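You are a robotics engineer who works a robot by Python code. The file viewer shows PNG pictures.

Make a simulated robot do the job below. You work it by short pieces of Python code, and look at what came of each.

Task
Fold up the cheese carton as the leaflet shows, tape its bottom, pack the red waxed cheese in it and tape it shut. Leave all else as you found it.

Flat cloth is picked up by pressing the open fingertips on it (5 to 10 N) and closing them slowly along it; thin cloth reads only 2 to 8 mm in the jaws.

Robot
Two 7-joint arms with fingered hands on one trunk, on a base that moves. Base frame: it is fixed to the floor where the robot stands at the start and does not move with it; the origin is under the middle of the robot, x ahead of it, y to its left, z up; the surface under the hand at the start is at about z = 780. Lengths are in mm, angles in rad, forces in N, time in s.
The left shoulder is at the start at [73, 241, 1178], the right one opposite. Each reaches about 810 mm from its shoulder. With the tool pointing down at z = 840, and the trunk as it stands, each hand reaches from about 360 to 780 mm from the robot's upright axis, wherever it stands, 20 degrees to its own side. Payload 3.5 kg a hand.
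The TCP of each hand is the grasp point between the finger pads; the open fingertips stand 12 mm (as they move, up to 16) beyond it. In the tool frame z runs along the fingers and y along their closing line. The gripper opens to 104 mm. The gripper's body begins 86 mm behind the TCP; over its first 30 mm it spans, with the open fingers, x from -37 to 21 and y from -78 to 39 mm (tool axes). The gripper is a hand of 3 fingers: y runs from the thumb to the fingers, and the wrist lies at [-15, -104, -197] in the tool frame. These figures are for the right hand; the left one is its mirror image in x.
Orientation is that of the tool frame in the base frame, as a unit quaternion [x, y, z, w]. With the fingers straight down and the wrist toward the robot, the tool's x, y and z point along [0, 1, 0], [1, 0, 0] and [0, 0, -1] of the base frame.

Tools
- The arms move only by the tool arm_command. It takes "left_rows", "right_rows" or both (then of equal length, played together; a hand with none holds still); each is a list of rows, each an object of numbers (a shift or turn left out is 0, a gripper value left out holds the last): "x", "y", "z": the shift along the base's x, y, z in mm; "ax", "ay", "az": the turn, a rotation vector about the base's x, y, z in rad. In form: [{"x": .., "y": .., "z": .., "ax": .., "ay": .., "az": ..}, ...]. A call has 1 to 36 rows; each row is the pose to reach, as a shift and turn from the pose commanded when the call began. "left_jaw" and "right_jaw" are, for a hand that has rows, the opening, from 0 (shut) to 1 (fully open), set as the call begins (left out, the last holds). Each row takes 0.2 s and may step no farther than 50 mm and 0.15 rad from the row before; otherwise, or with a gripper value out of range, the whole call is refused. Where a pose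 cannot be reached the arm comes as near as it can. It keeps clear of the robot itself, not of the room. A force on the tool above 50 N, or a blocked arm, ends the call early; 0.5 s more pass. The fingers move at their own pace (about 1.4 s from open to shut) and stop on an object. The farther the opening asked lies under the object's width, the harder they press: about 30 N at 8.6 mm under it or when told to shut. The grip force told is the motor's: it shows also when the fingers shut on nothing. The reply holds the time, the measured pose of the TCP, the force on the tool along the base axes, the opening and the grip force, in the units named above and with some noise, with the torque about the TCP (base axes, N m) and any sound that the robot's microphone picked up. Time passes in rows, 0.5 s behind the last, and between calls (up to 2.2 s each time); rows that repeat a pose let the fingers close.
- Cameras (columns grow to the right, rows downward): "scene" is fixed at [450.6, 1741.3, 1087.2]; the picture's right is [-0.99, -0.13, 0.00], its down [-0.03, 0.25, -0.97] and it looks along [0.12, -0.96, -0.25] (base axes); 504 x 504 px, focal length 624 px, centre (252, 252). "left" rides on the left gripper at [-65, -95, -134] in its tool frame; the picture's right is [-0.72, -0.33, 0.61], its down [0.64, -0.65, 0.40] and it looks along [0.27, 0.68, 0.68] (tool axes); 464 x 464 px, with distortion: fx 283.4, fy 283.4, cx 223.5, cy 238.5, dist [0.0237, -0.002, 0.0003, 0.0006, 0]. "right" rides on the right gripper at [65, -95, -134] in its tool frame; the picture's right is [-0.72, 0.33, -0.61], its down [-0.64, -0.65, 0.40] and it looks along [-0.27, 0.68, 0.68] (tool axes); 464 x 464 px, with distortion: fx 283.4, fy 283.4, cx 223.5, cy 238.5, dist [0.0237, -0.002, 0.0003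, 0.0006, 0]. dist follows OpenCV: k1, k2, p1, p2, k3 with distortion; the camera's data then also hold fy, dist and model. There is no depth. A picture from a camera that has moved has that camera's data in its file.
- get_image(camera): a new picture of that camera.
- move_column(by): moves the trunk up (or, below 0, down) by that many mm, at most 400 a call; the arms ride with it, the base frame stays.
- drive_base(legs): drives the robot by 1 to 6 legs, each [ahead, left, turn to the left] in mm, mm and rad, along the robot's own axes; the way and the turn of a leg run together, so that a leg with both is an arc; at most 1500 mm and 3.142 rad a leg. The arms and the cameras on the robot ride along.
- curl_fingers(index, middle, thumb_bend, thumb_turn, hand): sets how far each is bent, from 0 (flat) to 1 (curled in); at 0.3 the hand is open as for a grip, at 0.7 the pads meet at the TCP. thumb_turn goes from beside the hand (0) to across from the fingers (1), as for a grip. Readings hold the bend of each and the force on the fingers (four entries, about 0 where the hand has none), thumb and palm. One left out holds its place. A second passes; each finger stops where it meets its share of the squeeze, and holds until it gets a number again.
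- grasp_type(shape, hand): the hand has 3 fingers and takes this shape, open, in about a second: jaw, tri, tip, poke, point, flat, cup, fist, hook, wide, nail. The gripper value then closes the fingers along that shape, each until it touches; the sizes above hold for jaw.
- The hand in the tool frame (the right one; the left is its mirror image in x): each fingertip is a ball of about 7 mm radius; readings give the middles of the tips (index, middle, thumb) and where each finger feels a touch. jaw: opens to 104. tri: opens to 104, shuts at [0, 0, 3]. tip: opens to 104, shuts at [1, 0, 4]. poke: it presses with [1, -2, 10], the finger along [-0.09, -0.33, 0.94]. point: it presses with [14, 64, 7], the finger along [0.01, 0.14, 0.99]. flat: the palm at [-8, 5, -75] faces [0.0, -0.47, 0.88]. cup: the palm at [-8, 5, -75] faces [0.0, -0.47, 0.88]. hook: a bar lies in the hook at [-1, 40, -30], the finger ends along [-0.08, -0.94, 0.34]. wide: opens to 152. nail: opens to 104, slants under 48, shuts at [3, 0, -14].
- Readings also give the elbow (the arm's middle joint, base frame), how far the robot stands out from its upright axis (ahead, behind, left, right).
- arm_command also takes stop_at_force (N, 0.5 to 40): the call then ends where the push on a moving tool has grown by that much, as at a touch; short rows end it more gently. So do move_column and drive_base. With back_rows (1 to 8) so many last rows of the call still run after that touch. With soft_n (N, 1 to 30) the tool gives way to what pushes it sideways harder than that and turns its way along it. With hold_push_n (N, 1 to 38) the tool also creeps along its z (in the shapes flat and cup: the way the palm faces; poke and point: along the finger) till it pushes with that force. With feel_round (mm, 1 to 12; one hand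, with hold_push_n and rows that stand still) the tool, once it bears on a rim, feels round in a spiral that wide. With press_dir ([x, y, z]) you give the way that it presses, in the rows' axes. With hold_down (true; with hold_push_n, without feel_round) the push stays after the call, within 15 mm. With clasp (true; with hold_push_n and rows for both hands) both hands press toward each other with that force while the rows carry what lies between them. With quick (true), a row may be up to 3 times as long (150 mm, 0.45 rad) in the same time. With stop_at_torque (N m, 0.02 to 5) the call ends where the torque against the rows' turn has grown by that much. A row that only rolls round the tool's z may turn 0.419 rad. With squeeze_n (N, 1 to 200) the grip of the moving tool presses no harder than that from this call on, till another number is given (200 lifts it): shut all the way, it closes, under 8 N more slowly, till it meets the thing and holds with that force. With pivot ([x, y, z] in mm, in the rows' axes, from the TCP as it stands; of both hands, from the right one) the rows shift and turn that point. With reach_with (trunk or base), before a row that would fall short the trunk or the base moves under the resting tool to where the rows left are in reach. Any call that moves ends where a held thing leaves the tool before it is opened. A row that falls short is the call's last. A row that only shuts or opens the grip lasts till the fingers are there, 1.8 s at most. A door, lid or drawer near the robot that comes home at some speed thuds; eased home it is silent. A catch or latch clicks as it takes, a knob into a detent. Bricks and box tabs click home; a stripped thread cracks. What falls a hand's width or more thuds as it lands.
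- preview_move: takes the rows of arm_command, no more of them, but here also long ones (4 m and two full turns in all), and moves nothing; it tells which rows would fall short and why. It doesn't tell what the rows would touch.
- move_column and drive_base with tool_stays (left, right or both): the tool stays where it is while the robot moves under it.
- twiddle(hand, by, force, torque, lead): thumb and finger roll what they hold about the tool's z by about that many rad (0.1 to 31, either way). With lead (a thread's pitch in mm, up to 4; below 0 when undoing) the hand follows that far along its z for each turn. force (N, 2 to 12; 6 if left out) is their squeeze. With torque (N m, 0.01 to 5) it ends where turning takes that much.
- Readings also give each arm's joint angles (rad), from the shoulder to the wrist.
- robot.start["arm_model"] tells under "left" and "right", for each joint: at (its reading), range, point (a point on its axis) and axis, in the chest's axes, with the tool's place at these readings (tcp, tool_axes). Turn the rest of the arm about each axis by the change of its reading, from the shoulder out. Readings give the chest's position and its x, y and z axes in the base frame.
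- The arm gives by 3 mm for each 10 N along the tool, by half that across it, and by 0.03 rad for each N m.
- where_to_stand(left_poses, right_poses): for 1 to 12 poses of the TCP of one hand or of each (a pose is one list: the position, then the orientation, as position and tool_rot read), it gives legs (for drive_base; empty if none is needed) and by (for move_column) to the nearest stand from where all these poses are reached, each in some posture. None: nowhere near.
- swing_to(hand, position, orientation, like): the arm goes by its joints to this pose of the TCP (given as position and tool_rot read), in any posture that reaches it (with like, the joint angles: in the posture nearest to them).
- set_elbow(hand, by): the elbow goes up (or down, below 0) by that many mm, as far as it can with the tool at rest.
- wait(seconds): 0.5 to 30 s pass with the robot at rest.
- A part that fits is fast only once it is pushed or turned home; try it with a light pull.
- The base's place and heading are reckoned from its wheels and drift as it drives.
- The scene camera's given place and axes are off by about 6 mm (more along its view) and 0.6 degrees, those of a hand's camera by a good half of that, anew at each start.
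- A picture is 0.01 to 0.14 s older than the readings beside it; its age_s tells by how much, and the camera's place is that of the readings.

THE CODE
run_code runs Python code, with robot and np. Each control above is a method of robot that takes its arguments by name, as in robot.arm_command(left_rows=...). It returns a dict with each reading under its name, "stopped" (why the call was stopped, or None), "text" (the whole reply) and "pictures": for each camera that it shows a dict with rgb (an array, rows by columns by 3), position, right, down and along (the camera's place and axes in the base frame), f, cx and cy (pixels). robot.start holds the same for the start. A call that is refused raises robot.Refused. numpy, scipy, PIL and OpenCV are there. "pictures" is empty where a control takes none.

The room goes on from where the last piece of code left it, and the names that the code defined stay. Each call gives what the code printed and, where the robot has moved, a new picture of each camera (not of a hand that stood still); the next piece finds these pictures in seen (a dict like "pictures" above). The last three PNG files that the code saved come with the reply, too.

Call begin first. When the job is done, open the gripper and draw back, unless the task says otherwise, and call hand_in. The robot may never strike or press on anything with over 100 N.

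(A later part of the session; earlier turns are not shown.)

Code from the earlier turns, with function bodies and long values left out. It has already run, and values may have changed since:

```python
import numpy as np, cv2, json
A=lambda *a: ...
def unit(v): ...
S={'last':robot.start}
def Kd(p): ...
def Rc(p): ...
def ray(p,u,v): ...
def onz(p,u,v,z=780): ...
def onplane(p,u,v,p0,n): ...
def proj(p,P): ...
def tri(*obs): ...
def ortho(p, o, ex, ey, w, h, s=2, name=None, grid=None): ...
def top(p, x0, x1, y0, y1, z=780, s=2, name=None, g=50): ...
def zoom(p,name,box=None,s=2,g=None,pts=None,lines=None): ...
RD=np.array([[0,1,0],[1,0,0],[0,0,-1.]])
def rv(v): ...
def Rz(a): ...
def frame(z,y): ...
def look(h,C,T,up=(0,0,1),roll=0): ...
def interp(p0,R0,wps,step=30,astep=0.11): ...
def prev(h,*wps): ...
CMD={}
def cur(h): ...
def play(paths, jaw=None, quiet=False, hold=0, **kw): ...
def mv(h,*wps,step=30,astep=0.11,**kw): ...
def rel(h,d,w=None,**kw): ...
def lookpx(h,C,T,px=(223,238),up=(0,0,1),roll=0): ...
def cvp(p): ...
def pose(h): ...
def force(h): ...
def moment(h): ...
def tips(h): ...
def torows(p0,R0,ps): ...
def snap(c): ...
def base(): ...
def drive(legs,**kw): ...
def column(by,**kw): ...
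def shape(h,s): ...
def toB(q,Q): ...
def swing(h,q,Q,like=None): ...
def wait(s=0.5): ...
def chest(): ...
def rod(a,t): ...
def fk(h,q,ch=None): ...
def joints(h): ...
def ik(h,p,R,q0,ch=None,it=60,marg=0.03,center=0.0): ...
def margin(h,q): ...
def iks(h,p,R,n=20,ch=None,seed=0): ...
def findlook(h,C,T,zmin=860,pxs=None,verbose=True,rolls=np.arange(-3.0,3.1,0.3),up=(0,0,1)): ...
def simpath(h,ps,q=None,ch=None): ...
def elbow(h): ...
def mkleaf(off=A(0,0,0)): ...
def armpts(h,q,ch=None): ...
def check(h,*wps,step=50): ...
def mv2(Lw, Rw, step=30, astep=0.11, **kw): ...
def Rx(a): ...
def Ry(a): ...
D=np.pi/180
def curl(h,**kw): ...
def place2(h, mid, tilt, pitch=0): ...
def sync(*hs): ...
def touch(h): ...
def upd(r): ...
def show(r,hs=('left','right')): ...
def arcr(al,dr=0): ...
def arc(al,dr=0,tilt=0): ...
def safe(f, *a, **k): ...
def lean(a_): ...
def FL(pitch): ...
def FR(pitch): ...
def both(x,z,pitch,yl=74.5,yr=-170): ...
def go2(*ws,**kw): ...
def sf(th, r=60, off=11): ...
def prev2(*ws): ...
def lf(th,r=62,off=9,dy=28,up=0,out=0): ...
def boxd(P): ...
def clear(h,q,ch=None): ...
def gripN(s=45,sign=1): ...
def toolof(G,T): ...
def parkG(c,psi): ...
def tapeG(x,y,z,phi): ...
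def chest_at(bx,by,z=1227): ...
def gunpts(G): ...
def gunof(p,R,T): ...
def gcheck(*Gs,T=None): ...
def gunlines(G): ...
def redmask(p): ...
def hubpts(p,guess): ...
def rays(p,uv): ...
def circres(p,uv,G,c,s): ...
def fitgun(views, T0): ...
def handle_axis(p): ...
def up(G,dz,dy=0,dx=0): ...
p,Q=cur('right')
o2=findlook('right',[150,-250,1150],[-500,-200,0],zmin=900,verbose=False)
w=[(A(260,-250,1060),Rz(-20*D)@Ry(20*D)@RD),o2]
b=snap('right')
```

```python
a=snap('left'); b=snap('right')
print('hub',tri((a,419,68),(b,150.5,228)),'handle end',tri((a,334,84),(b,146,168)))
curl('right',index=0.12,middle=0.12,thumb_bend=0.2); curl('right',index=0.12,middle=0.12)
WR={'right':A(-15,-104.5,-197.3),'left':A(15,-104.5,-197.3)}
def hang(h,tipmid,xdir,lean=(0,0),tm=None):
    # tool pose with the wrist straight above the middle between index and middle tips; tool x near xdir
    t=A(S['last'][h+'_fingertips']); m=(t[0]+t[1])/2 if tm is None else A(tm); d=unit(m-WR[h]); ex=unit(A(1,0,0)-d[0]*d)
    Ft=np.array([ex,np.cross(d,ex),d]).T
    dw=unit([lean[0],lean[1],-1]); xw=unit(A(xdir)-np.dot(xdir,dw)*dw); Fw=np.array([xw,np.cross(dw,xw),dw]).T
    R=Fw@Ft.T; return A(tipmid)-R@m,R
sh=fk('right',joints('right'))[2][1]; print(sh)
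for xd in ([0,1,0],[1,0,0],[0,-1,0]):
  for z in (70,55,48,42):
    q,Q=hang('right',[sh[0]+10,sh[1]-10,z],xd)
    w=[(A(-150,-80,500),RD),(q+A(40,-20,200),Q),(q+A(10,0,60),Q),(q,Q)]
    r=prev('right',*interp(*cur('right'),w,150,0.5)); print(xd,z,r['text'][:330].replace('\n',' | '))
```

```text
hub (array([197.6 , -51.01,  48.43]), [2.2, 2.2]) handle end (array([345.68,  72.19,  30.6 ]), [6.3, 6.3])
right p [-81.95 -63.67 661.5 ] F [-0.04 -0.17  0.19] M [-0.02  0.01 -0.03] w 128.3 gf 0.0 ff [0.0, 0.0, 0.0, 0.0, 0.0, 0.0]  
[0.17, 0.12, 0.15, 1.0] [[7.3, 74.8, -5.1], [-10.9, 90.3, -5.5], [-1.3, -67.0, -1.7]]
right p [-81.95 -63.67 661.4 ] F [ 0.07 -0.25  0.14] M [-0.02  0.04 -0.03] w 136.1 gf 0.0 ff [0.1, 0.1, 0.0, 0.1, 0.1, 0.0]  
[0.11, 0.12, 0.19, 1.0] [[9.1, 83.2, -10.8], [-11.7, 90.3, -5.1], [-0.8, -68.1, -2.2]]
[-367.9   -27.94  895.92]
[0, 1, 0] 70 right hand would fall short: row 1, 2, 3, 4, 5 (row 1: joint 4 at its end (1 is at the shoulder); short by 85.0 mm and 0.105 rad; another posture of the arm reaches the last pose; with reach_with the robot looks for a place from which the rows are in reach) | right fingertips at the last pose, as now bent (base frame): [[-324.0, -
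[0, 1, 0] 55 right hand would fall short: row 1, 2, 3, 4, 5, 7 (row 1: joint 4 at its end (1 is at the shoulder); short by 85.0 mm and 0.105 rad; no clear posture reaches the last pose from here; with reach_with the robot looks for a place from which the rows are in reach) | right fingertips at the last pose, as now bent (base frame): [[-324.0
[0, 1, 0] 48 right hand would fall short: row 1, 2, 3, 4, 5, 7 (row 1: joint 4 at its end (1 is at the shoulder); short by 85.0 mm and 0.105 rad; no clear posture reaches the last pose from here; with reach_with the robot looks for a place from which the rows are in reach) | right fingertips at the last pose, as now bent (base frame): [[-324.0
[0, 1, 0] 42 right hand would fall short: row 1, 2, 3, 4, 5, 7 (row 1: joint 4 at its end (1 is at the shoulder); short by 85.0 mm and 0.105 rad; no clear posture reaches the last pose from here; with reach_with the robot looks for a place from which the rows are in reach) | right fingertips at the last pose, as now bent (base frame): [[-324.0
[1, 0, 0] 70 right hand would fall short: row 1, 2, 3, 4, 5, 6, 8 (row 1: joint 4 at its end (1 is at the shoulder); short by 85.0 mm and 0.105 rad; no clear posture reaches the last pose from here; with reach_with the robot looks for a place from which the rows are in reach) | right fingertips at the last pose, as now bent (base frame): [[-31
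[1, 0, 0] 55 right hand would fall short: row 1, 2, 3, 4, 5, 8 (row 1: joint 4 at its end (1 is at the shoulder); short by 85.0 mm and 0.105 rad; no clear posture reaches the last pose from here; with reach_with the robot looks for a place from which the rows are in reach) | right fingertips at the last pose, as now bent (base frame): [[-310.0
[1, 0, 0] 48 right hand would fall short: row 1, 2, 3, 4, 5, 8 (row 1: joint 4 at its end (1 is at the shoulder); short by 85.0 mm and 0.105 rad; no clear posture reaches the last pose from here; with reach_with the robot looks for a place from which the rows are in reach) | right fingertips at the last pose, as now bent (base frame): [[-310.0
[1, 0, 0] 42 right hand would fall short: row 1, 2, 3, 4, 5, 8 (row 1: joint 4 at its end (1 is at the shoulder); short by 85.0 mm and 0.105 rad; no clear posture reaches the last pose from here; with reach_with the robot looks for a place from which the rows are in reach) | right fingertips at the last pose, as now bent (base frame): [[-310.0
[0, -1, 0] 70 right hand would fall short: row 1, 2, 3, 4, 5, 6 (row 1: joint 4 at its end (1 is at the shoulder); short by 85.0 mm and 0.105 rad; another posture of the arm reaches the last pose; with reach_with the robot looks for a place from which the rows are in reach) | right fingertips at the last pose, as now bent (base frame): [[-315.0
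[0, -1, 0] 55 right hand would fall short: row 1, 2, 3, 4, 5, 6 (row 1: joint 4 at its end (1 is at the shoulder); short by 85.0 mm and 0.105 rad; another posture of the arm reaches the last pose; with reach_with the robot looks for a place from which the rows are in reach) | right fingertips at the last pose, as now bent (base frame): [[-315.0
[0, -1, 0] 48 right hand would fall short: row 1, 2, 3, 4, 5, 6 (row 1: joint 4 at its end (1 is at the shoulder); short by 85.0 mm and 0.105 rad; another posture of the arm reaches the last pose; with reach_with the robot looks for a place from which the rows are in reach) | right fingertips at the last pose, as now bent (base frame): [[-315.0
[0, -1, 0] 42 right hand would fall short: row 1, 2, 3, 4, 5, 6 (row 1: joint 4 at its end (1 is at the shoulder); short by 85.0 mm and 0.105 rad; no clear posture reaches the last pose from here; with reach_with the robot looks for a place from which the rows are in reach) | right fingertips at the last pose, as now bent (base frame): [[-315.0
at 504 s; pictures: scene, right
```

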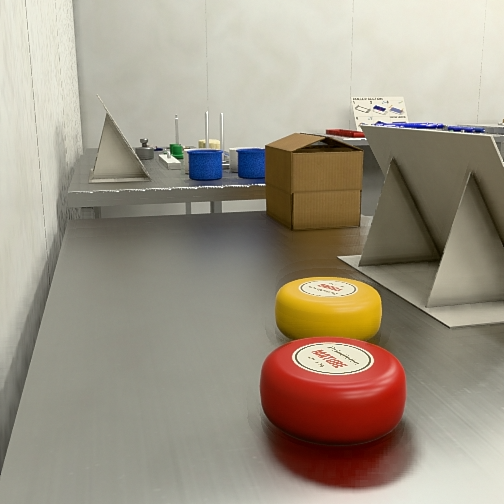

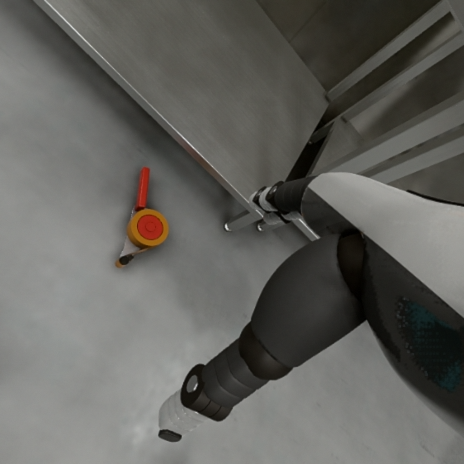

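```python
def jpath(h,*qs,q0=None):
    q0=joints(h) if q0 is None else q0; out=[]
    for q1 in qs:
        q1=A(q1); n=max(2,int(np.abs(q1-q0).max()/0.2)+1)
        out+=[fk(h,q0+(q1-q0)*i/n)[:2] for i in range(1,n+1)]; q0=q1
    return out
def prevp(h,w):
    r=prev(h,*interp(*cur(h),w,200,0.6)[:36]); print('  ',r['text'].split('\n')[0][:300]); return r
sync()
for qt in ([0.35,0.15,-0.2,0.8,0,0,0],[0.35,0.15,-0.2,0.8,0,-0.3,1.0],[0.35,0.15,-0.2,0.8,0.3,-0.3,-1.0]):
    t,Q,pts,_=fk('right',A(qt)); print(t,'x',Q[:,0],'y',Q[:,1],'z',Q[:,2])
    prevp('right',jpath('right',qt))
```

```text
[-139.47  -52.    155.89] x [-0.21  0.97 -0.12] y [ 0.98  0.21 -0.02] z [ 0.01 -0.12 -0.99]
   every row is in reach
[-179.18  -38.81  141.67] x [0.66 0.72 0.21] y [ 0.74 -0.57 -0.35] z [-0.13  0.38 -0.91]
   every row is in reach
[-197.65  -74.68  135.86] x [-0.78  0.58 -0.24] y [ 0.63  0.68 -0.38] z [-0.06 -0.45 -0.89]
   every row is in reach
at 504 s; pictures: scene
```

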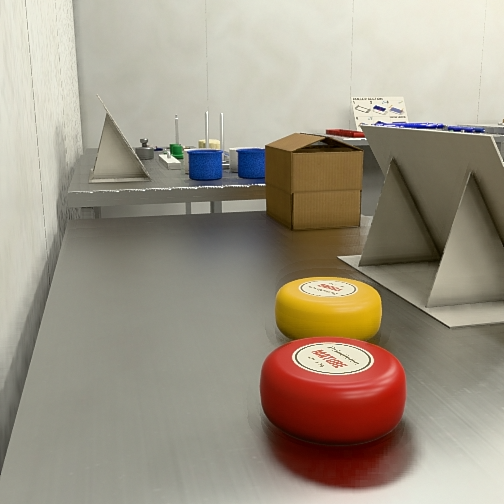

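```python
mv('right',*jpath('right',[0.35,0.15,-0.2,0.9,0,-0.2,0.0]),quiet=True); print(joints('right'))
sync(); mv('left',*jpath('left',[0.4,0.25,-0.5,1.3,0.3,-0.4,0.0]),quiet=True); print(joints('left'))
sh=fk('right',joints('right'))[2][1]; print(sh)
for xd in ([0,1,0],[-0.62,0.78,0],[0,-1,0]):
  for z in (60,52,47,43,39):
    q,Q=hang('right',[sh[0]+10,sh[1]-5,z],xd)
    w=[(q+A(30,-5,60),Q),(q,Q)]
    r=prev('right',*interp(*cur('right'),w,60,0.3)); print(xd,z,r['text'][:130].replace('\n',' | '), [v for k,v in r.items() if 'fingertips' in k][0][:2])
```

```text
[ 0.41  0.28 -0.52  0.89 -0.38 -0.23  0.7 ]
[ 0.52  0.4  -0.79  1.29  0.06 -0.37  0.52]
[-368.11  -27.96  896.33]
[0, 1, 0] 60 every row is in reach | right fingertips at the last pose, as now bent (base frame): [[-326.0, -151.0, 64.0], [-319.0, -170.0, 57.0] [[-326.0, -151.0, 64.0], [-319.0, -170.0, 57.0]]
[0, 1, 0] 52 right hand would fall short: row 7 (row 7: the arm would meet the robot's body; short by 8.0 mm and 0.0 rad; no clear posture reac [[-326.0, -151.0, 56.0], [-319.0, -170.0, 49.0]]
[0, 1, 0] 47 right hand would fall short: row 7 (row 7: the arm would meet the robot's body; short by 14.0 mm and 0.0 rad; no clear posture rea [[-326.0, -151.0, 51.0], [-319.0, -170.0, 44.0]]
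[0, 1, 0] 43 right hand would fall short: row 7 (row 7: the arm would meet the robot's body; short by 18.0 mm and 0.0 rad; no clear posture rea [[-326.0, -151.0, 47.0], [-319.0, -170.0, 40.0]]
[0, 1, 0] 39 right hand would fall short: row 7 (row 7: the arm would meet the robot's body; short by 22.0 mm and 0.0 rad; no clear posture rea [[-326.0, -151.0, 43.0], [-319.0, -170.0, 36.0]]
[-0.62, 0.78, 0] 60 every row is in reach | right fingertips at the last pose, as now bent (base frame): [[-331.0, -156.0, 64.0], [-314.0, -166.0, 57.0] [[-331.0, -156.0, 64.0], [-314.0, -166.0, 57.0]]
[-0.62, 0.78, 0] 52 right hand would fall short: row 7 (row 7: the arm would meet the robot's body; short by 8.0 mm and 0.0 rad; no clear posture reac [[-331.0, -156.0, 56.0], [-314.0, -166.0, 49.0]]
[-0.62, 0.78, 0] 47 right hand would fall short: row 7 (row 7: the arm would meet the robot's body; short by 14.0 mm and 0.0 rad; no clear posture rea [[-331.0, -156.0, 51.0], [-314.0, -166.0, 44.0]]
[-0.62, 0.78, 0] 43 right hand would fall short: row 7 (row 7: the arm would meet the robot's body; short by 18.0 mm and 0.0 rad; no clear posture rea [[-331.0, -156.0, 47.0], [-314.0, -166.0, 40.0]]
[-0.62, 0.78, 0] 39 right hand would fall short: row 7 (row 7: the arm would meet the robot's body; short by 22.0 mm and 0.0 rad; no clear posture rea [[-331.0, -156.0, 43.0], [-314.0, -166.0, 36.0]]
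[0, -1, 0] 60 every row is in reach | right fingertips at the last pose, as now bent (base frame): [[-318.0, -170.0, 64.0], [-325.0, -151.0, 57.0] [[-318.0, -170.0, 64.0], [-325.0, -151.0, 57.0]]
[0, -1, 0] 52 every row is in reach | right fingertips at the last pose, as now bent (base frame): [[-318.0, -170.0, 56.0], [-325.0, -151.0, 49.0] [[-318.0, -170.0, 56.0], [-325.0, -151.0, 49.0]]
[0, -1, 0] 47 every row is in reach | right fingertips at the last pose, as now bent (base frame): [[-318.0, -170.0, 51.0], [-325.0, -151.0, 44.0] [[-318.0, -170.0, 51.0], [-325.0, -151.0, 44.0]]
[0, -1, 0] 43 every row is in reach | right fingertips at the last pose, as now bent (base frame): [[-318.0, -170.0, 47.0], [-325.0, -151.0, 40.0] [[-318.0, -170.0, 47.0], [-325.0, -151.0, 40.0]]
[0, -1, 0] 39 right hand would fall short: row 12 (row 12: the arm is stretched; short by 6.0 mm and 0.0 rad; no clear posture reaches the last  [[-318.0, -170.0, 43.0], [-325.0, -151.0, 36.0]]
at 515 s; pictures: scene, right, left
```

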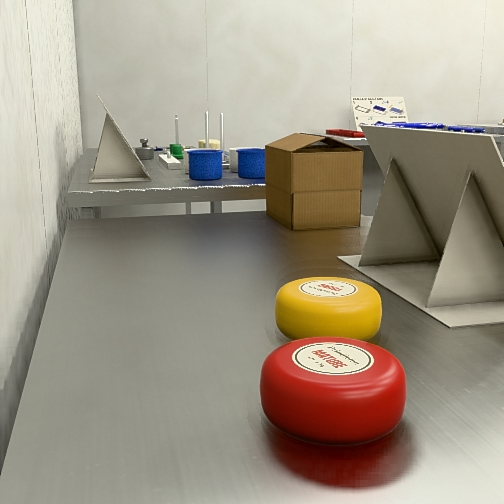

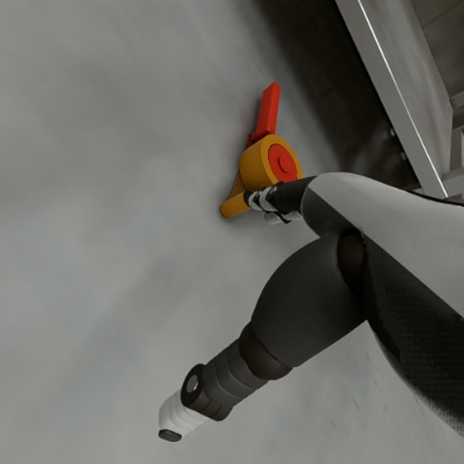

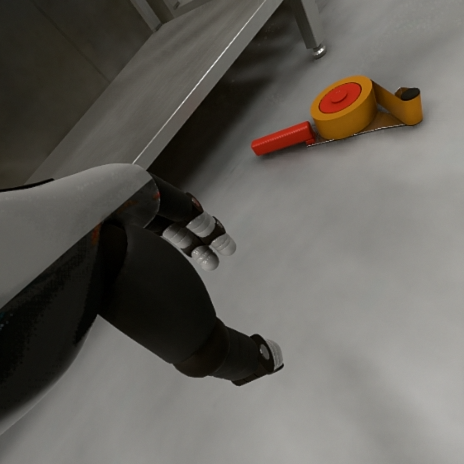

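```python
def dense(h,w): return interp(*cur(h),w,200,0.6)
sync()
qL=[0.0,0.45,0.0,1.0,0.0,-0.3,0.0]; t,Q,pts,_=fk('left',A(qL)); print('left',t-base(),pts[3]-base())
w=jpath('left',qL); r=prevp('left',w)
if 'every row is in reach' in r: mv('left',*w,quiet=True)
def hangxy(h,xy,z,ang,**k): return hang(h,[xy[0],xy[1],z],[np.cos(ang),np.sin(ang),0],**k)
P=sh[:2]+A(50,-30)
w=[hangxy('right',P+A(60,-30),150,90*D),hangxy('right',P+A(40,-40),130,20*D),hangxy('right',P,120,-52*D)]
r=prevp('right',w+[hangxy('right',sh[:2]+A(40,-5),46,-52*D)])
mv('right',*w,quiet=True); print(joints('right'),joints('left'),S['last']['stands out'])
```

```text
left [225.17 512.26 189.6 ] [ 89.17 367.81 643.53]
   every row is in reach
   every row is in reach
[ 0.02  0.16 -0.14  1.21  0.32 -0.64  2.43] [ 0.04  0.62 -0.36  1.   -0.28 -0.32  0.64] [354.0, 240.0, 538.0, 341.0]
at 526 s; pictures: scene, right, left
```

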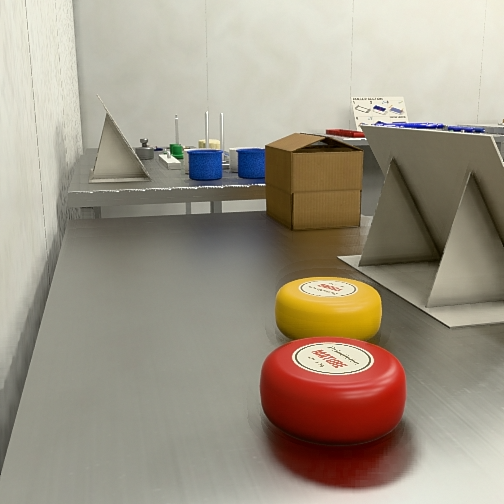

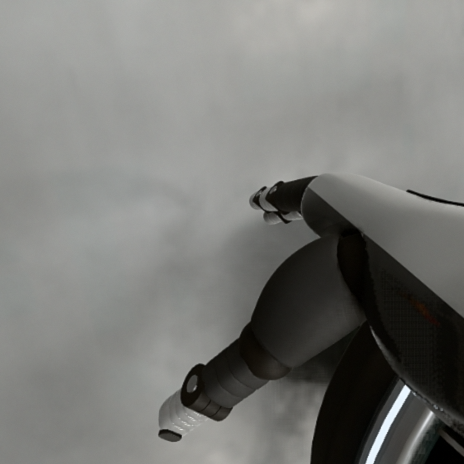

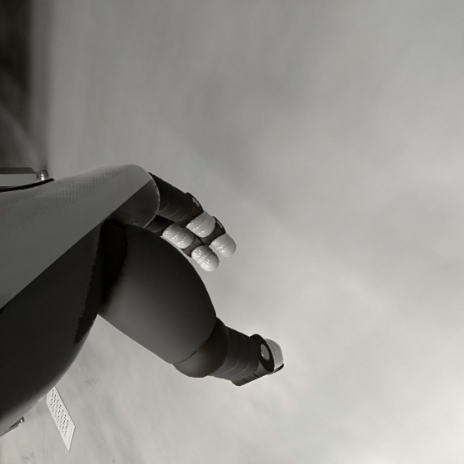

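```python
import inspect
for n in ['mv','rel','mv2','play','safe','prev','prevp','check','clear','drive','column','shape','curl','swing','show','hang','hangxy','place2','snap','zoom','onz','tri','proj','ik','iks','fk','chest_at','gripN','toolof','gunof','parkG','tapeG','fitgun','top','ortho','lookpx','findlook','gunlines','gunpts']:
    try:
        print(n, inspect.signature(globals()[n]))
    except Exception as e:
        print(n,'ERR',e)
show()
```

```text
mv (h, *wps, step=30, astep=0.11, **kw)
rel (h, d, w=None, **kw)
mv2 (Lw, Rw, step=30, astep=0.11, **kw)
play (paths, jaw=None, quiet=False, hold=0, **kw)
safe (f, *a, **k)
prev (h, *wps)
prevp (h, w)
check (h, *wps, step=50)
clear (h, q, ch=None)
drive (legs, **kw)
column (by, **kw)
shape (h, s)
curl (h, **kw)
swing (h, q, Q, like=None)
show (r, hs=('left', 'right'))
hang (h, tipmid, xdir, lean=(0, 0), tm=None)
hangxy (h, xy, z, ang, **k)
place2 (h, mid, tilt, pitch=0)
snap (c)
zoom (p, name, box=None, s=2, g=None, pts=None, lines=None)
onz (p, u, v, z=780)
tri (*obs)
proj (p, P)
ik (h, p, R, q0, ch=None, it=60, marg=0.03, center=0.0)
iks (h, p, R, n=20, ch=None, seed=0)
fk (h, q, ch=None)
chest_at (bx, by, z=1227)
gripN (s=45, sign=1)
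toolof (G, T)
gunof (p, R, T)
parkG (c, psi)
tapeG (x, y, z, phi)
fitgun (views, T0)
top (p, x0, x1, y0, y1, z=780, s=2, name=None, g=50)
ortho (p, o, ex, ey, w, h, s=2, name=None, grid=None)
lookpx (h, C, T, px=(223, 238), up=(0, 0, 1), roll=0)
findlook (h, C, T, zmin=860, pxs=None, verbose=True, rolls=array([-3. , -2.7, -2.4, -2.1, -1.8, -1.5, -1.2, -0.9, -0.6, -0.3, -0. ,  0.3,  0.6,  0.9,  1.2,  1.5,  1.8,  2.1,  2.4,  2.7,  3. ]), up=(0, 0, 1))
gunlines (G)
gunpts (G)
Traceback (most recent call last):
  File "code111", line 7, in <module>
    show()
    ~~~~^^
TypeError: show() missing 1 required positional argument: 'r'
at 526 s; pictures: none, as the robot has not moved
```

```python
print('base',base(),'chest',chest())
for h in ('left','right'):
    p,R=pose(h); print(h,np.round(p,1)); print(np.round(R,2)); print(np.round(joints(h),2)); print(np.round(tips(h),1)); print(np.round(elbow(h)))
ps=snap('scene'); pl=snap('left'); pr=snap('right')
zoom(ps,'s.png',s=2); zoom(pl,'l.png',s=2); zoom(pr,'r.png',s=2)
print(S['last']['text'])
```

```text
base [-555.83  217.3    -0.  ] chest (array([-383.76,  212.63,  905.6 ]), array([[ 0.88,  0.01,  0.47],
       [-0.01,  1.  , -0.  ],
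       [-0.47,  0.  ,  0.88]]))
left [-328.7  728.5  189.2]
[[ 0.22  0.9  -0.37]
 [ 0.9  -0.04  0.44]
 [ 0.39 -0.42 -0.82]]
[ 0.04  0.62 -0.36  1.   -0.28 -0.32  0.64]
[[-297.7  723.   168. ]
 [-292.5  739.5  174.8]
 [-365.6  731.4  204.1]]
[-450.  621.  659.]
right [-264.1  -21.   176.3]
[[ 0.61 -0.58  0.53]
 [-0.79 -0.4   0.47]
 [-0.06 -0.71 -0.71]]
[ 0.02  0.16 -0.14  1.21  0.32 -0.64  2.43]
[[-312.7  -66.8  124.6]
 [-326.5  -50.6  116.7]
 [-226.2    6.   226. ]]
[-481.  -71.  616.]
clock: 526.0
left_position: [-571.0, 559.2, 189.2]
left_tool_rot: [0.591, 0.748, -0.049, -0.297]
left_force: [-1.3, -0.9, 0.8]
left_moment: [-0.01, 0.02, -0.01]
left_gripper_width: 61.9
left_gripper_force: 0.0
left_shape: jaw
left_bend: [0.46, 0.46, 0.46, 1.0]
left_finger forces: [0.0, 0.1, 0.0, 0.0, 0.0, 0.0]
left_fingertips: [[-6.4, 37.2, 3.6], [12.1, 38.5, 3.3], [0.4, -39.8, 2.6]]
left_joint angles: [0.038, 0.618, -0.358, 0.997, -0.283, -0.321, 0.635]
left_elbow: [-645.1, 414.5, 658.9]
right_position: [-238.4, -115.6, 176.3]
right_tool_rot: [0.887, -0.255, 0.077, -0.376]
right_force: [0.3, -0.2, -0.8]
right_moment: [-0.03, 0.01, 0.02]
right_gripper_width: 136.0
right_gripper_force: 0.1
right_shape: fingers
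right_bend: [0.11, 0.12, 0.19, 1.0]
right_finger forces: [0.0, 0.1, 0.1, 0.0, 0.0, 0.0]
right_fingertips: [[9.1, 83.2, -10.8], [-11.7, 90.3, -5.1], [-0.8, -68.1, -2.2]]
right_joint angles: [0.021, 0.162, -0.145, 1.21, 0.321, -0.639, 2.433]
right_elbow: [-421.8, -241.1, 616.1]
right joints allow a turn about the tool's z of: [1.222, -0.698]
trunk travel left (down, up): [0.0, 754.0]
robot x, y, heading: [-596.8, 0.4, 0.368]
stands out: [354.0, 240.0, 538.0, 341.0]
chest position: [-434.8, 58.6, 905.6]
chest axes: [[0.823, 0.3137, -0.4736], [-0.3562, 0.9344, 0.0], [0.4426, 0.1686, 0.8807]]
at 526 s; pictures: s.png, l.png, r.png
```

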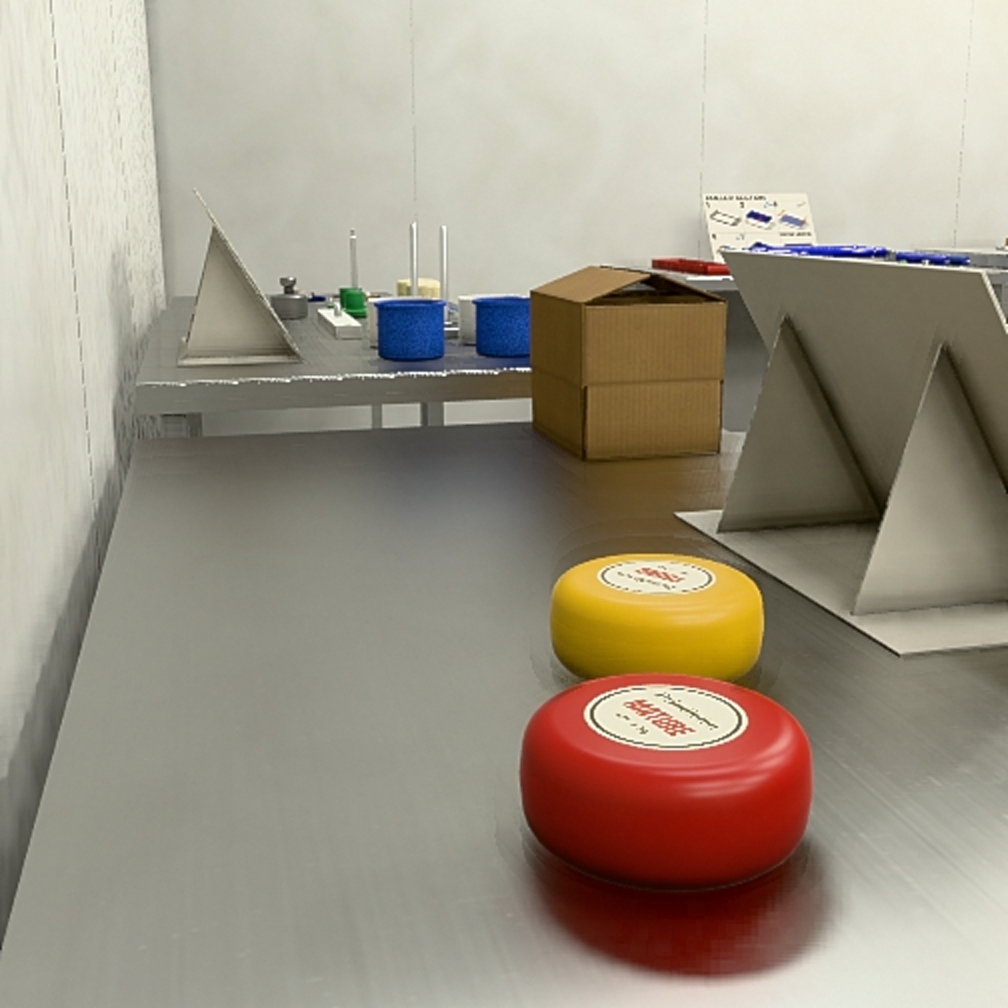

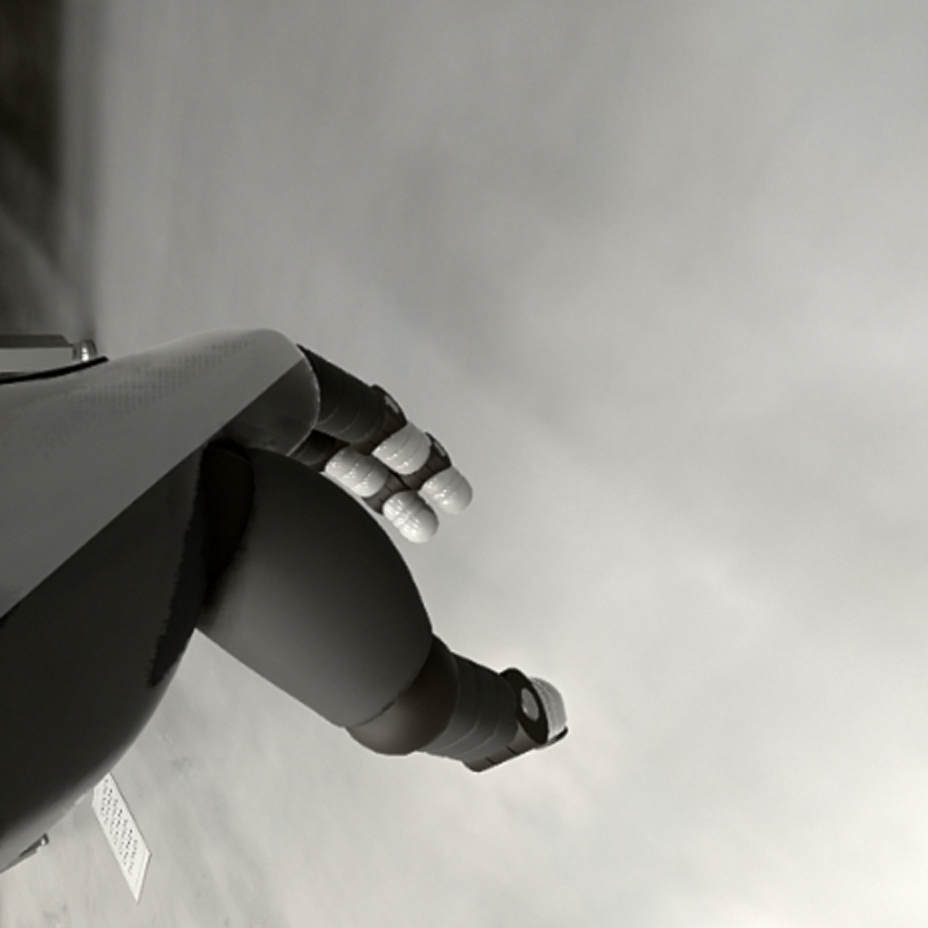

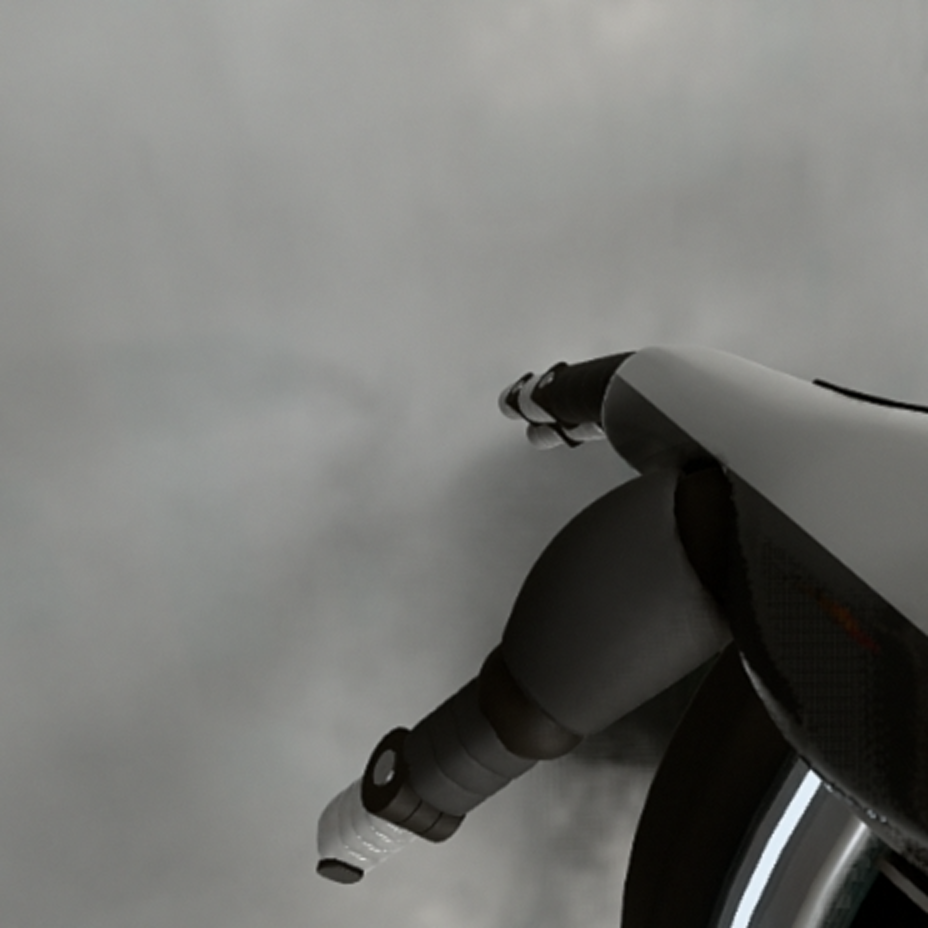

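```python
def tipinfo(h='right'):
    t=A(S['last'][h+'_fingertips']); w=WR[h]
    print('bend',S['last'][h+'_bend'],'tips',t.tolist(),'r',np.round(np.linalg.norm(t-w,axis=1),1),'sep',round(float(np.linalg.norm(t[0]-t[1])),1))
FT={}
for i,m in [(0,0.25),(0,0.2),(0.05,0.15),(0.2,0.0),(0.15,0.05)]:
    for k in range(2):
        r=upd(robot.curl_fingers(hand='right',index=i,middle=m))
    tipinfo(); FT[(i,m)]=A(S['last']['right_fingertips'])
```

```text
bend [0.0, 0.25, 0.18, 1.0] tips [[12.2, 96.0, -25.4], [-10.7, 67.8, 2.6], [-1.5, -68.6, -1.3]] r [265.5 263.9 199.7] sep 45.9
bend [0.0, 0.2, 0.2, 1.0] tips [[12.2, 96.0, -25.4], [-11.6, 76.1, -0.3], [-1.5, -68.6, -1.3]] r [265.5 267.3 199.7] sep 39.9
bend [0.05, 0.15, 0.21, 1.0] tips [[10.7, 90.8, -19.0], [-11.5, 84.5, -3.7], [-1.5, -68.6, -1.3]] r [265.7 270.6 199.7] sep 27.7
bend [0.2, 0.0, 0.24, 1.0] tips [[7.5, 73.2, -4.2], [-11.2, 105.8, -19.7], [-0.4, -67.1, -1.8]] r [263.4 275.3 199.6] sep 40.7
bend [0.16, 0.04, 0.23, 1.0] tips [[8.3, 79.8, -8.7], [-11.1, 99.8, -13.2], [-0.4, -67.1, -1.8]] r [264.7 275.  199.6] sep 28.2
at 536 s; pictures: scene, right
```

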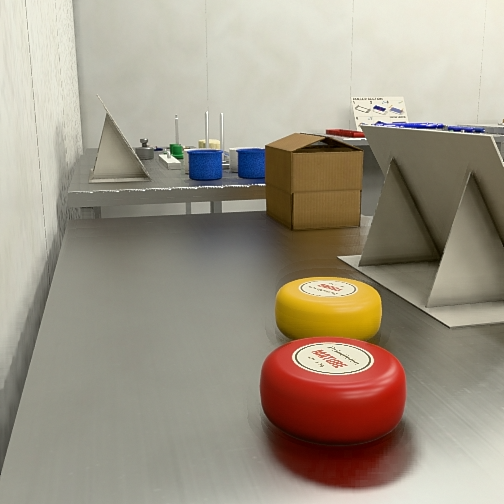

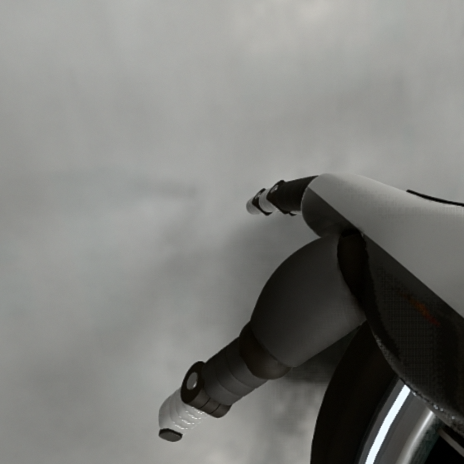

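```python
def scis(h,mid,ang,t2,level=1.0,lean=(0,0)):
    # pose with the line middle->index tip along azimuth ang; level=1: both tips equally high
    ti,tm=A(t2[0]),A(t2[1]); m=(ti+tm)/2; u=unit(ti-tm); d0=unit(m-WR[h]); d1=unit(d0-np.dot(d0,u)*u)
    d=unit(d0*(1-level)+d1*level); e=unit(u-np.dot(u,d)*d)
    Ft=np.array([e,np.cross(d,e),d]).T
    dw=unit([lean[0],lean[1],-1]); xw=A(np.cos(ang),np.sin(ang),0); xw=unit(xw-np.dot(xw,dw)*dw); Fw=np.array([xw,np.cross(dw,xw),dw]).T
    R=Fw@Ft.T; return A(mid)-R@m,R
cp,cR=chest(); sh=cp+cR@A(20,-240.5,0); print('shoulder',sh, sh[:2]-base()[:2])
T2a=(FT[(0,0.2)][:2]+FT[(0.05,0.15)][:2])/2; T2b=(FT[(0.2,0.0)][:2]+FT[(0.15,0.05)][:2])/2
for nm,t2,lv in (('a',T2a,1),('b',T2b,0)):
  for ang in (-51.5,128.5):
    for off in ((0,0),(30,-20)):
        w=scis('right',[sh[0]+off[0],sh[1]+off[1],44],D(ang),t2,lv)
        palm=-w[1][:,1]; 
        print(nm,ang,off,'palm az',round(np.degrees(np.arctan2(*(w[1]@A(0,-0.7,0.7))[[1,0]]))),'tips z',[round(float((w[0]+w[1]@t)[2]),1) for t in t2],'wrist',np.round(w[0]+w[1]@WR['right']-sh))
        up_=(w[0]+A(0,0,70),w[1])
        r=prev('right',*(interp(*cur('right'),[up_],200,0.4)+interp(*up_,[w],20,0.4)))
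        print('    ',r['text'][:400].replace('\n',' | '))
```

```text
shoulder [-368.02  -28.    896.13] [ 187.81 -245.29]
Traceback (most recent call last):
  File "code115", line 13, in <module>
    w=scis('right',[sh[0]+off[0],sh[1]+off[1],44],D(ang),t2,lv)
                                                  ~^^^^^
TypeError: 'float' object is not callable
at 536 s; pictures: none, as the robot has not moved
```

```python
print(D)
for nm,t2,lv in (('a',T2a,1),('b',T2b,0)):
  for ang in (-51.5,128.5):
    for off in ((0,0),(30,-20)):
        w=scis('right',[sh[0]+off[0],sh[1]+off[1],44],D*ang,t2,lv)
        print(nm,ang,off,'palm az',round(np.degrees(np.arctan2(*(w[1]@A(0,-0.7,0.7))[[1,0]]))),'tips z',[round(float((w[0]+w[1]@t)[2]),1) for t in t2],'wrist',np.round(w[0]+w[1]@WR['right']-sh))
        up_=(w[0]+A(0,0,70),w[1])
        r=prev('right',*(interp(*cur('right'),[up_],200,0.4)+interp(*up_,[w],20,0.4)))
        print('    ',r['text'][:400].replace('\n',' | '))
```

```text
0.017453292519943295
a -51.5 (0, 0) palm az 84 tips z [44.0, 44.0] wrist [  17.  -21. -587.]
     right hand would fall short: row 4, 5, 6, 7 (row 4: the arm would meet the robot's body; short by 10.0 mm and 0.0 rad; no clear posture reaches the last pose from here; with reach_with the robot looks for a place from which the rows are in reach) | right fingertips at the last pose, as now bent (base frame): [[-327.0, -149.0, 46.0], [-342.0, -171.0, 35.0], [-349.0, -53.0, 154.0]]
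a -51.5 (30, -20) palm az 84 tips z [44.0, 44.0] wrist [  47.  -41. -587.]
     right hand would fall short: row 7 (row 7: the arm is stretched; short by 8.0 mm and 0.0 rad; no clear posture reaches the last pose from here; with reach_with the robot looks for a place from which the rows are in reach) | right fingertips at the last pose, as now bent (base frame): [[-292.0, -156.0, 46.0], [-307.0, -178.0, 35.0], [-314.0, -60.0, 154.0]]
a 128.5 (0, 0) palm az -96 tips z [44.0, 44.0] wrist [ -17.   21. -587.]
     right hand would fall short: row 3, 4, 5, 6, 7, 8, 9, 10 (row 3: the arm would meet the robot's body; short by 26.0 mm and 0.436 rad; no clear posture reaches the last pose from here; with reach_with the robot looks for a place from which the rows are in reach) | right fingertips at the last pose, as now bent (base frame): [[-339.0, -169.0, 46.0], [-324.0, -147.0, 35.0], [-317.0, -265.0, 154.0]]
a 128.5 (30, -20) palm az -96 tips z [44.0, 44.0] wrist [  13.    1. -587.]
     right hand would fall short: row 3, 4, 5, 6, 7, 8, 9, 10 (row 3: the arm would meet the robot's body; short by 19.0 mm and 0.367 rad; no clear posture reaches the last pose from here; with reach_with the robot looks for a place from which the rows are in reach) | right fingertips at the last pose, as now bent (base frame): [[-303.0, -177.0, 46.0], [-288.0, -154.0, 35.0], [-281.0, -272.0, 154.0]]
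b -51.5 (0, 0) palm az -14 tips z [49.6, 38.4] wrist [   0.    0. -583.]
     right hand would fall short: row 3, 4, 5 (row 3: the arm would meet the robot's body; short by 6.0 mm and 0.122 rad; another posture of the arm reaches the last pose; with reach_with the robot looks for a place from which the rows are in reach) | right fingertips at the last pose, as now bent (base frame): [[-322.0, -167.0, 48.0], [-342.0, -150.0, 37.0], [-218.0, -150.0, 150.0]]
b -51.5 (30, -20) palm az -14 tips z [49.6, 38.4] wrist [  30.  -20. -583.]
     every row is in reach | right fingertips at the last pose, as now bent (base frame): [[-286.0, -175.0, 48.0], [-307.0, -158.0, 37.0], [-183.0, -157.0, 150.0]]
b 128.5 (0, 0) palm az 166 tips z [49.6, 38.4] wrist [   0.   -0. -583.]
     right hand would fall short: row 4, 5, 6, 7, 8, 9, 10 (row 4: the arm would meet the robot's body; short by 14.0 mm and 0.192 rad; no clear posture reaches the last pose from here; with reach_with the robot looks for a place from which the rows are in reach) | right fingertips at the last pose, as now bent (base frame): [[-344.0, -150.0, 48.0], [-323.0, -167.0, 37.0], [-448.0, -168.0, 150.0]]
b 128.5 (30, -20) palm az 166 tips z [49.6, 38.4] wrist [  30.  -20. -583.]
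     right hand would fall short: row 5, 6, 7, 8, 9, 10 (row 5: the arm would meet the robot's body; short by 5.0 mm and 0.07 rad; no clear posture reaches the last pose from here; with reach_with the robot looks for a place from which the rows are in reach) | right fingertips at the last pose, as now bent (base frame): [[-309.0, -158.0, 48.0], [-288.0, -175.0, 37.0], [-412.0, -176.0, 150.0]]
at 536 s; pictures: scene
```

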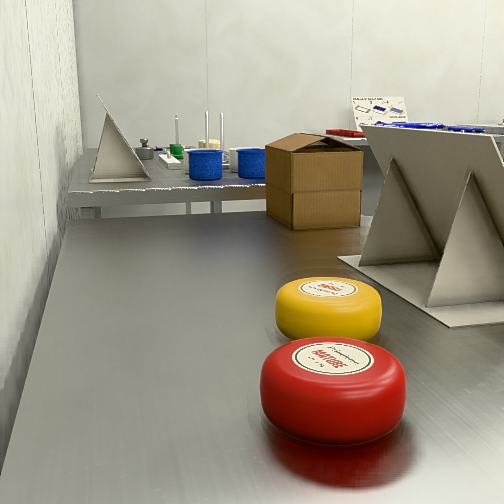

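```python
r=upd(robot.curl_fingers(hand='right',index=0.2,middle=0.0)); tipinfo()
t2=A(S['last']['right_fingertips'])[:2]
def SC(xy,z,ang=-51.5,lv=0): return scis('right',[xy[0],xy[1],z],D*ang,t2,lv)
xy=sh[:2]+A(32,-22)
mv('right',SC(xy+A(25,-15),110)); print(np.round(joints('right'),2))
mv('right',SC(xy,60),step=15); print(np.round(joints('right'),2),np.round(tips('right'),1))
for z in (48,44,40,36):
    mv('right',SC(xy,z),step=5,hold=2,quiet=True); print(z,np.round(joints('right'),2),np.round(tips('right')[:2],1).tolist(),chest()[0])
```

```text
bend [0.2, 0.0, 0.23, 1.0] tips [[6.8, 72.5, -3.9], [-10.9, 105.9, -19.9], [-0.4, -67.1, -1.8]] r [263.1 275.2 199.6] sep 41.0
  note right: off by [-1.75  5.43  0.75] mm, 0.094 rad
right p [-250.3   -92.12  166.8 ] F [0.54 0.   0.  ] M [-0.02  0.01 -0.02] w 125.6 gf 0.0 ff [0.0, 0.1, 0.0, 0.1, 0.1, 0.0]  
   right hand out of reach, approached as far as the arm can : row 10 (row 10: the arm would meet the robot's body; short by 7.0 mm and 0.087 rad)
[ 0.08 -0.09  0.29  1.13  0.16 -0.56  3.03]
  note right: off by [-1.61  5.92  1.25] mm, 0.093 rad
right p [-275.17  -76.62  117.3 ] F [-1.87 -0.67 -0.3 ] M [ 0.02  0.01 -0.01] w 125.6 gf 0.0 ff [0.0, 0.0, 0.1, 0.0, 0.0, 0.0]  
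[ 0.24 -0.04  0.25  0.65  0.27 -0.24  2.95] [[-326.7  -64.1   67.3]
 [-353.9  -35.8   55.1]
 [-233.1  -92.8  167. ]]
  note right: off by [-1.92  7.33  1.35] mm, 0.095 rad
48 [ 0.35  0.02  0.1   0.4   0.48 -0.1   2.9 ] [[-327.3, -62.7, 55.6], [-354.5, -34.4, 43.6]] [-383.85  212.67  905.7 ]
  note right: off by [-2.93  7.51  1.55] mm, 0.092 rad
44 [ 0.45  0.07 -0.39  0.21  0.85  0.02  3.  ] [[-328.2, -62.3, 51.8], [-355.4, -33.9, 39.8]] [-383.76  212.63  905.6 ]
  note right: off by [-2.98  7.64  5.55] mm, 0.094 rad
40 [ 0.45  0.07 -0.39  0.21  0.85  0.02  3.  ] [[-328.3, -62.3, 51.8], [-355.5, -34.0, 39.7]] [-383.76  212.63  905.6 ]
  note right: off by [-2.82  7.79  9.55] mm, 0.094 rad
36 [ 0.45  0.07 -0.39  0.21  0.85  0.02  3.  ] [[-328.1, -62.1, 51.8], [-355.3, -33.8, 39.7]] [-383.76  212.63  905.6 ]
at 543 s; pictures: scene, right
```

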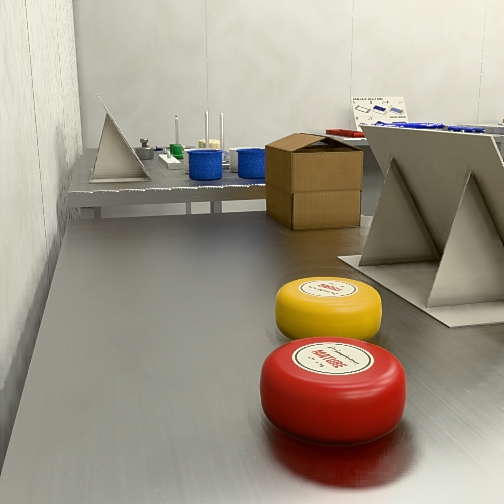

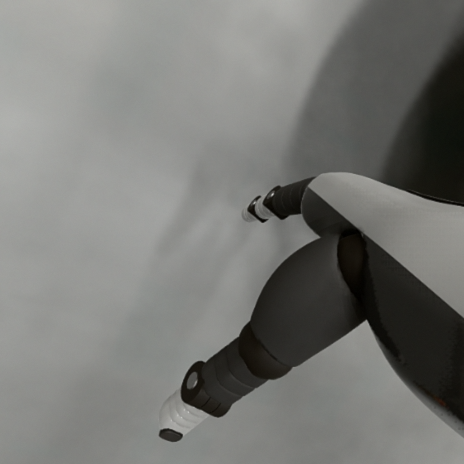

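```python
import time
CMD.clear()
try: sync()
except Exception as e: print(e)
mv('right',SC(xy+A(10,-10),70,-42),SC(xy+A(15,-20),125,-42),step=15); print(np.round(joints('right'),2))
rel('left',[-90,0,10]); print(np.round(joints('left'),2),S['last']['stands out'])
drive([[520,78,0]])
print(S['last']['stands out'])
pr=snap('right'); zoom(pr,'r.png',s=2)
```

```text
right p [-254.82  -91.86  181.5 ] F [ 0.08 -0.35  0.9 ] M [-0.01 -0.02 -0.03] w 125.6 gf 0.0 ff [0.0, 0.0, 0.0, 0.0, 0.0, 0.1]  
[ 0.02 -0.07  0.26  1.24  0.18 -0.61  2.99]
left p [-420.19  729.21  200.1 ] F [0.45 0.04 0.7 ] M [0.01 0.02 0.01] w 61.9 gf 0.0 ff [0.0, 0.0, 0.0, 0.0, 0.1, 0.0]  
[-0.2   0.52 -0.11  1.04 -0.61 -0.19  0.78] [358.0, 240.0, 538.0, 387.0]
left p [ 88.34 802.8  201.  ] F [ 0.09 -0.04 -0.3 ] M [-0.01 -0.03  0.01] w 61.9 gf 0.1 ff [0.0, 0.0, 0.1, 0.0, 0.1, 0.0]  
right p [256.19 -16.87 182.2 ] F [ 0.79 -0.74 -0.1 ] M [ 0.01 -0.    0.01] w 125.6 gf 0.1 ff [0.0, 0.0, 0.0, 0.0, 0.0, 0.1]  
base [-43.54 296.4   -0.01]
[358.0, 240.0, 538.0, 387.0]
at 550 s; pictures: scene, right, left, r.png
```

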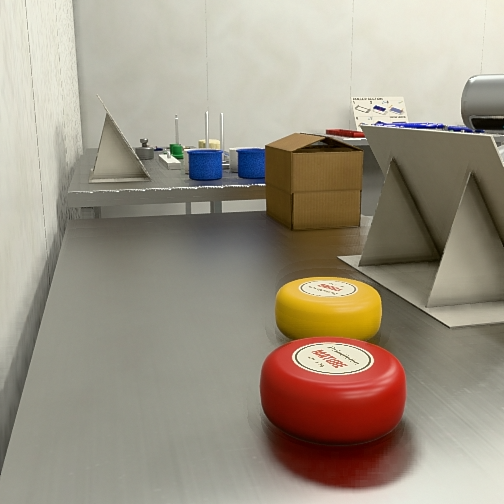

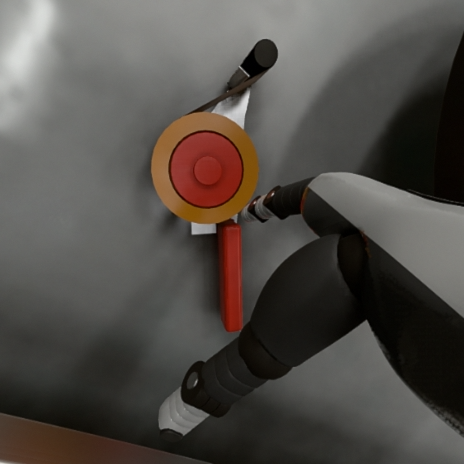

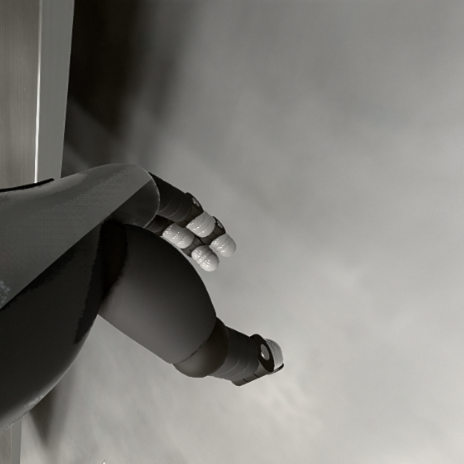

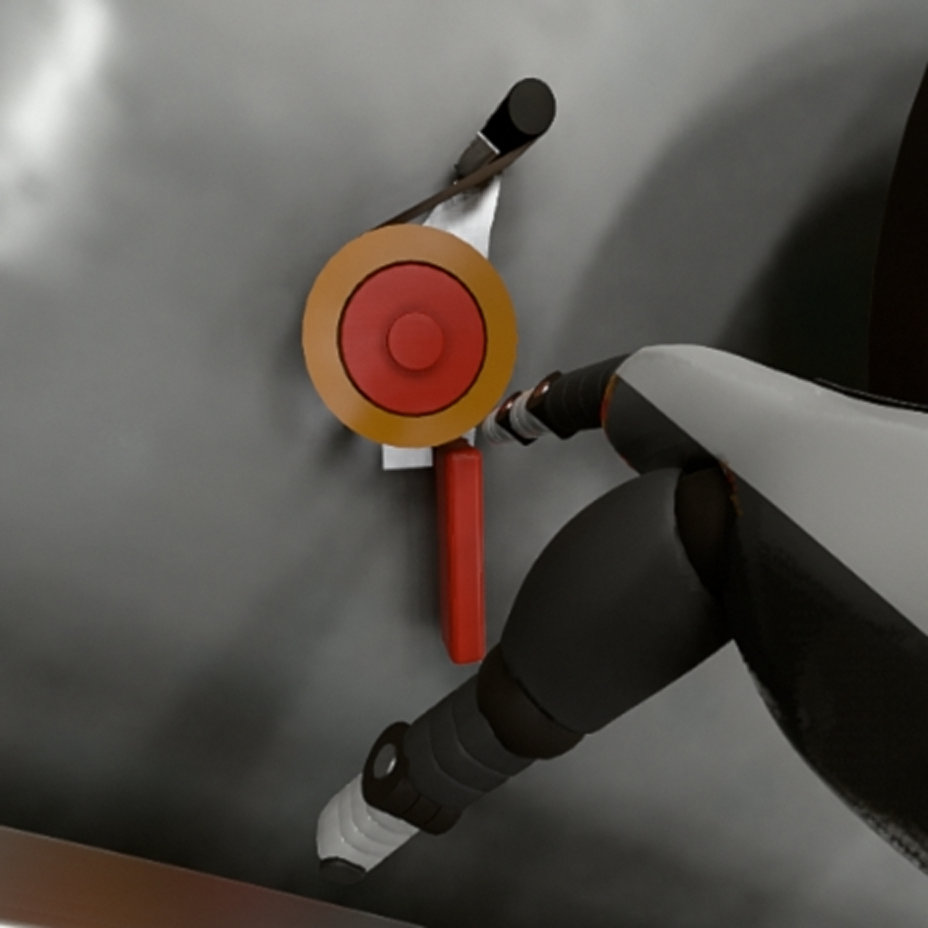

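```python
for n,(u,v),z in [('hub',(413,339),55),('roller',(531,106),55),('h_root',(467,452),55),('h_end',(467,655),55)]:
    print(n,np.round(onz(pr,u/2,v/2,z),1))
T=tips('right'); print(np.round(T,1)); print([np.round(proj(pr,t),1) for t in T]); print(pr['position'])
zoom(pr,'r.png',box=(200,160,320,280),s=8,pts=list(T))
```

```text
hub [183.  -39.8  55. ]
roller [ 62.  -41.5  55. ]
h_root [219.7  13.1  55. ]
h_end [322.5  71.9  55. ]
[[203.4  -8.6 132.6]
 [174.   17.5 120.6]
 [299.9 -29.5 231.6]]
[array([[246. , 212.4]]), array([[284.9, 193.8]]), array([[168. , 412.4]])]
[210.13 -79.62 340.3 ]
at 550 s; pictures: r.png
```

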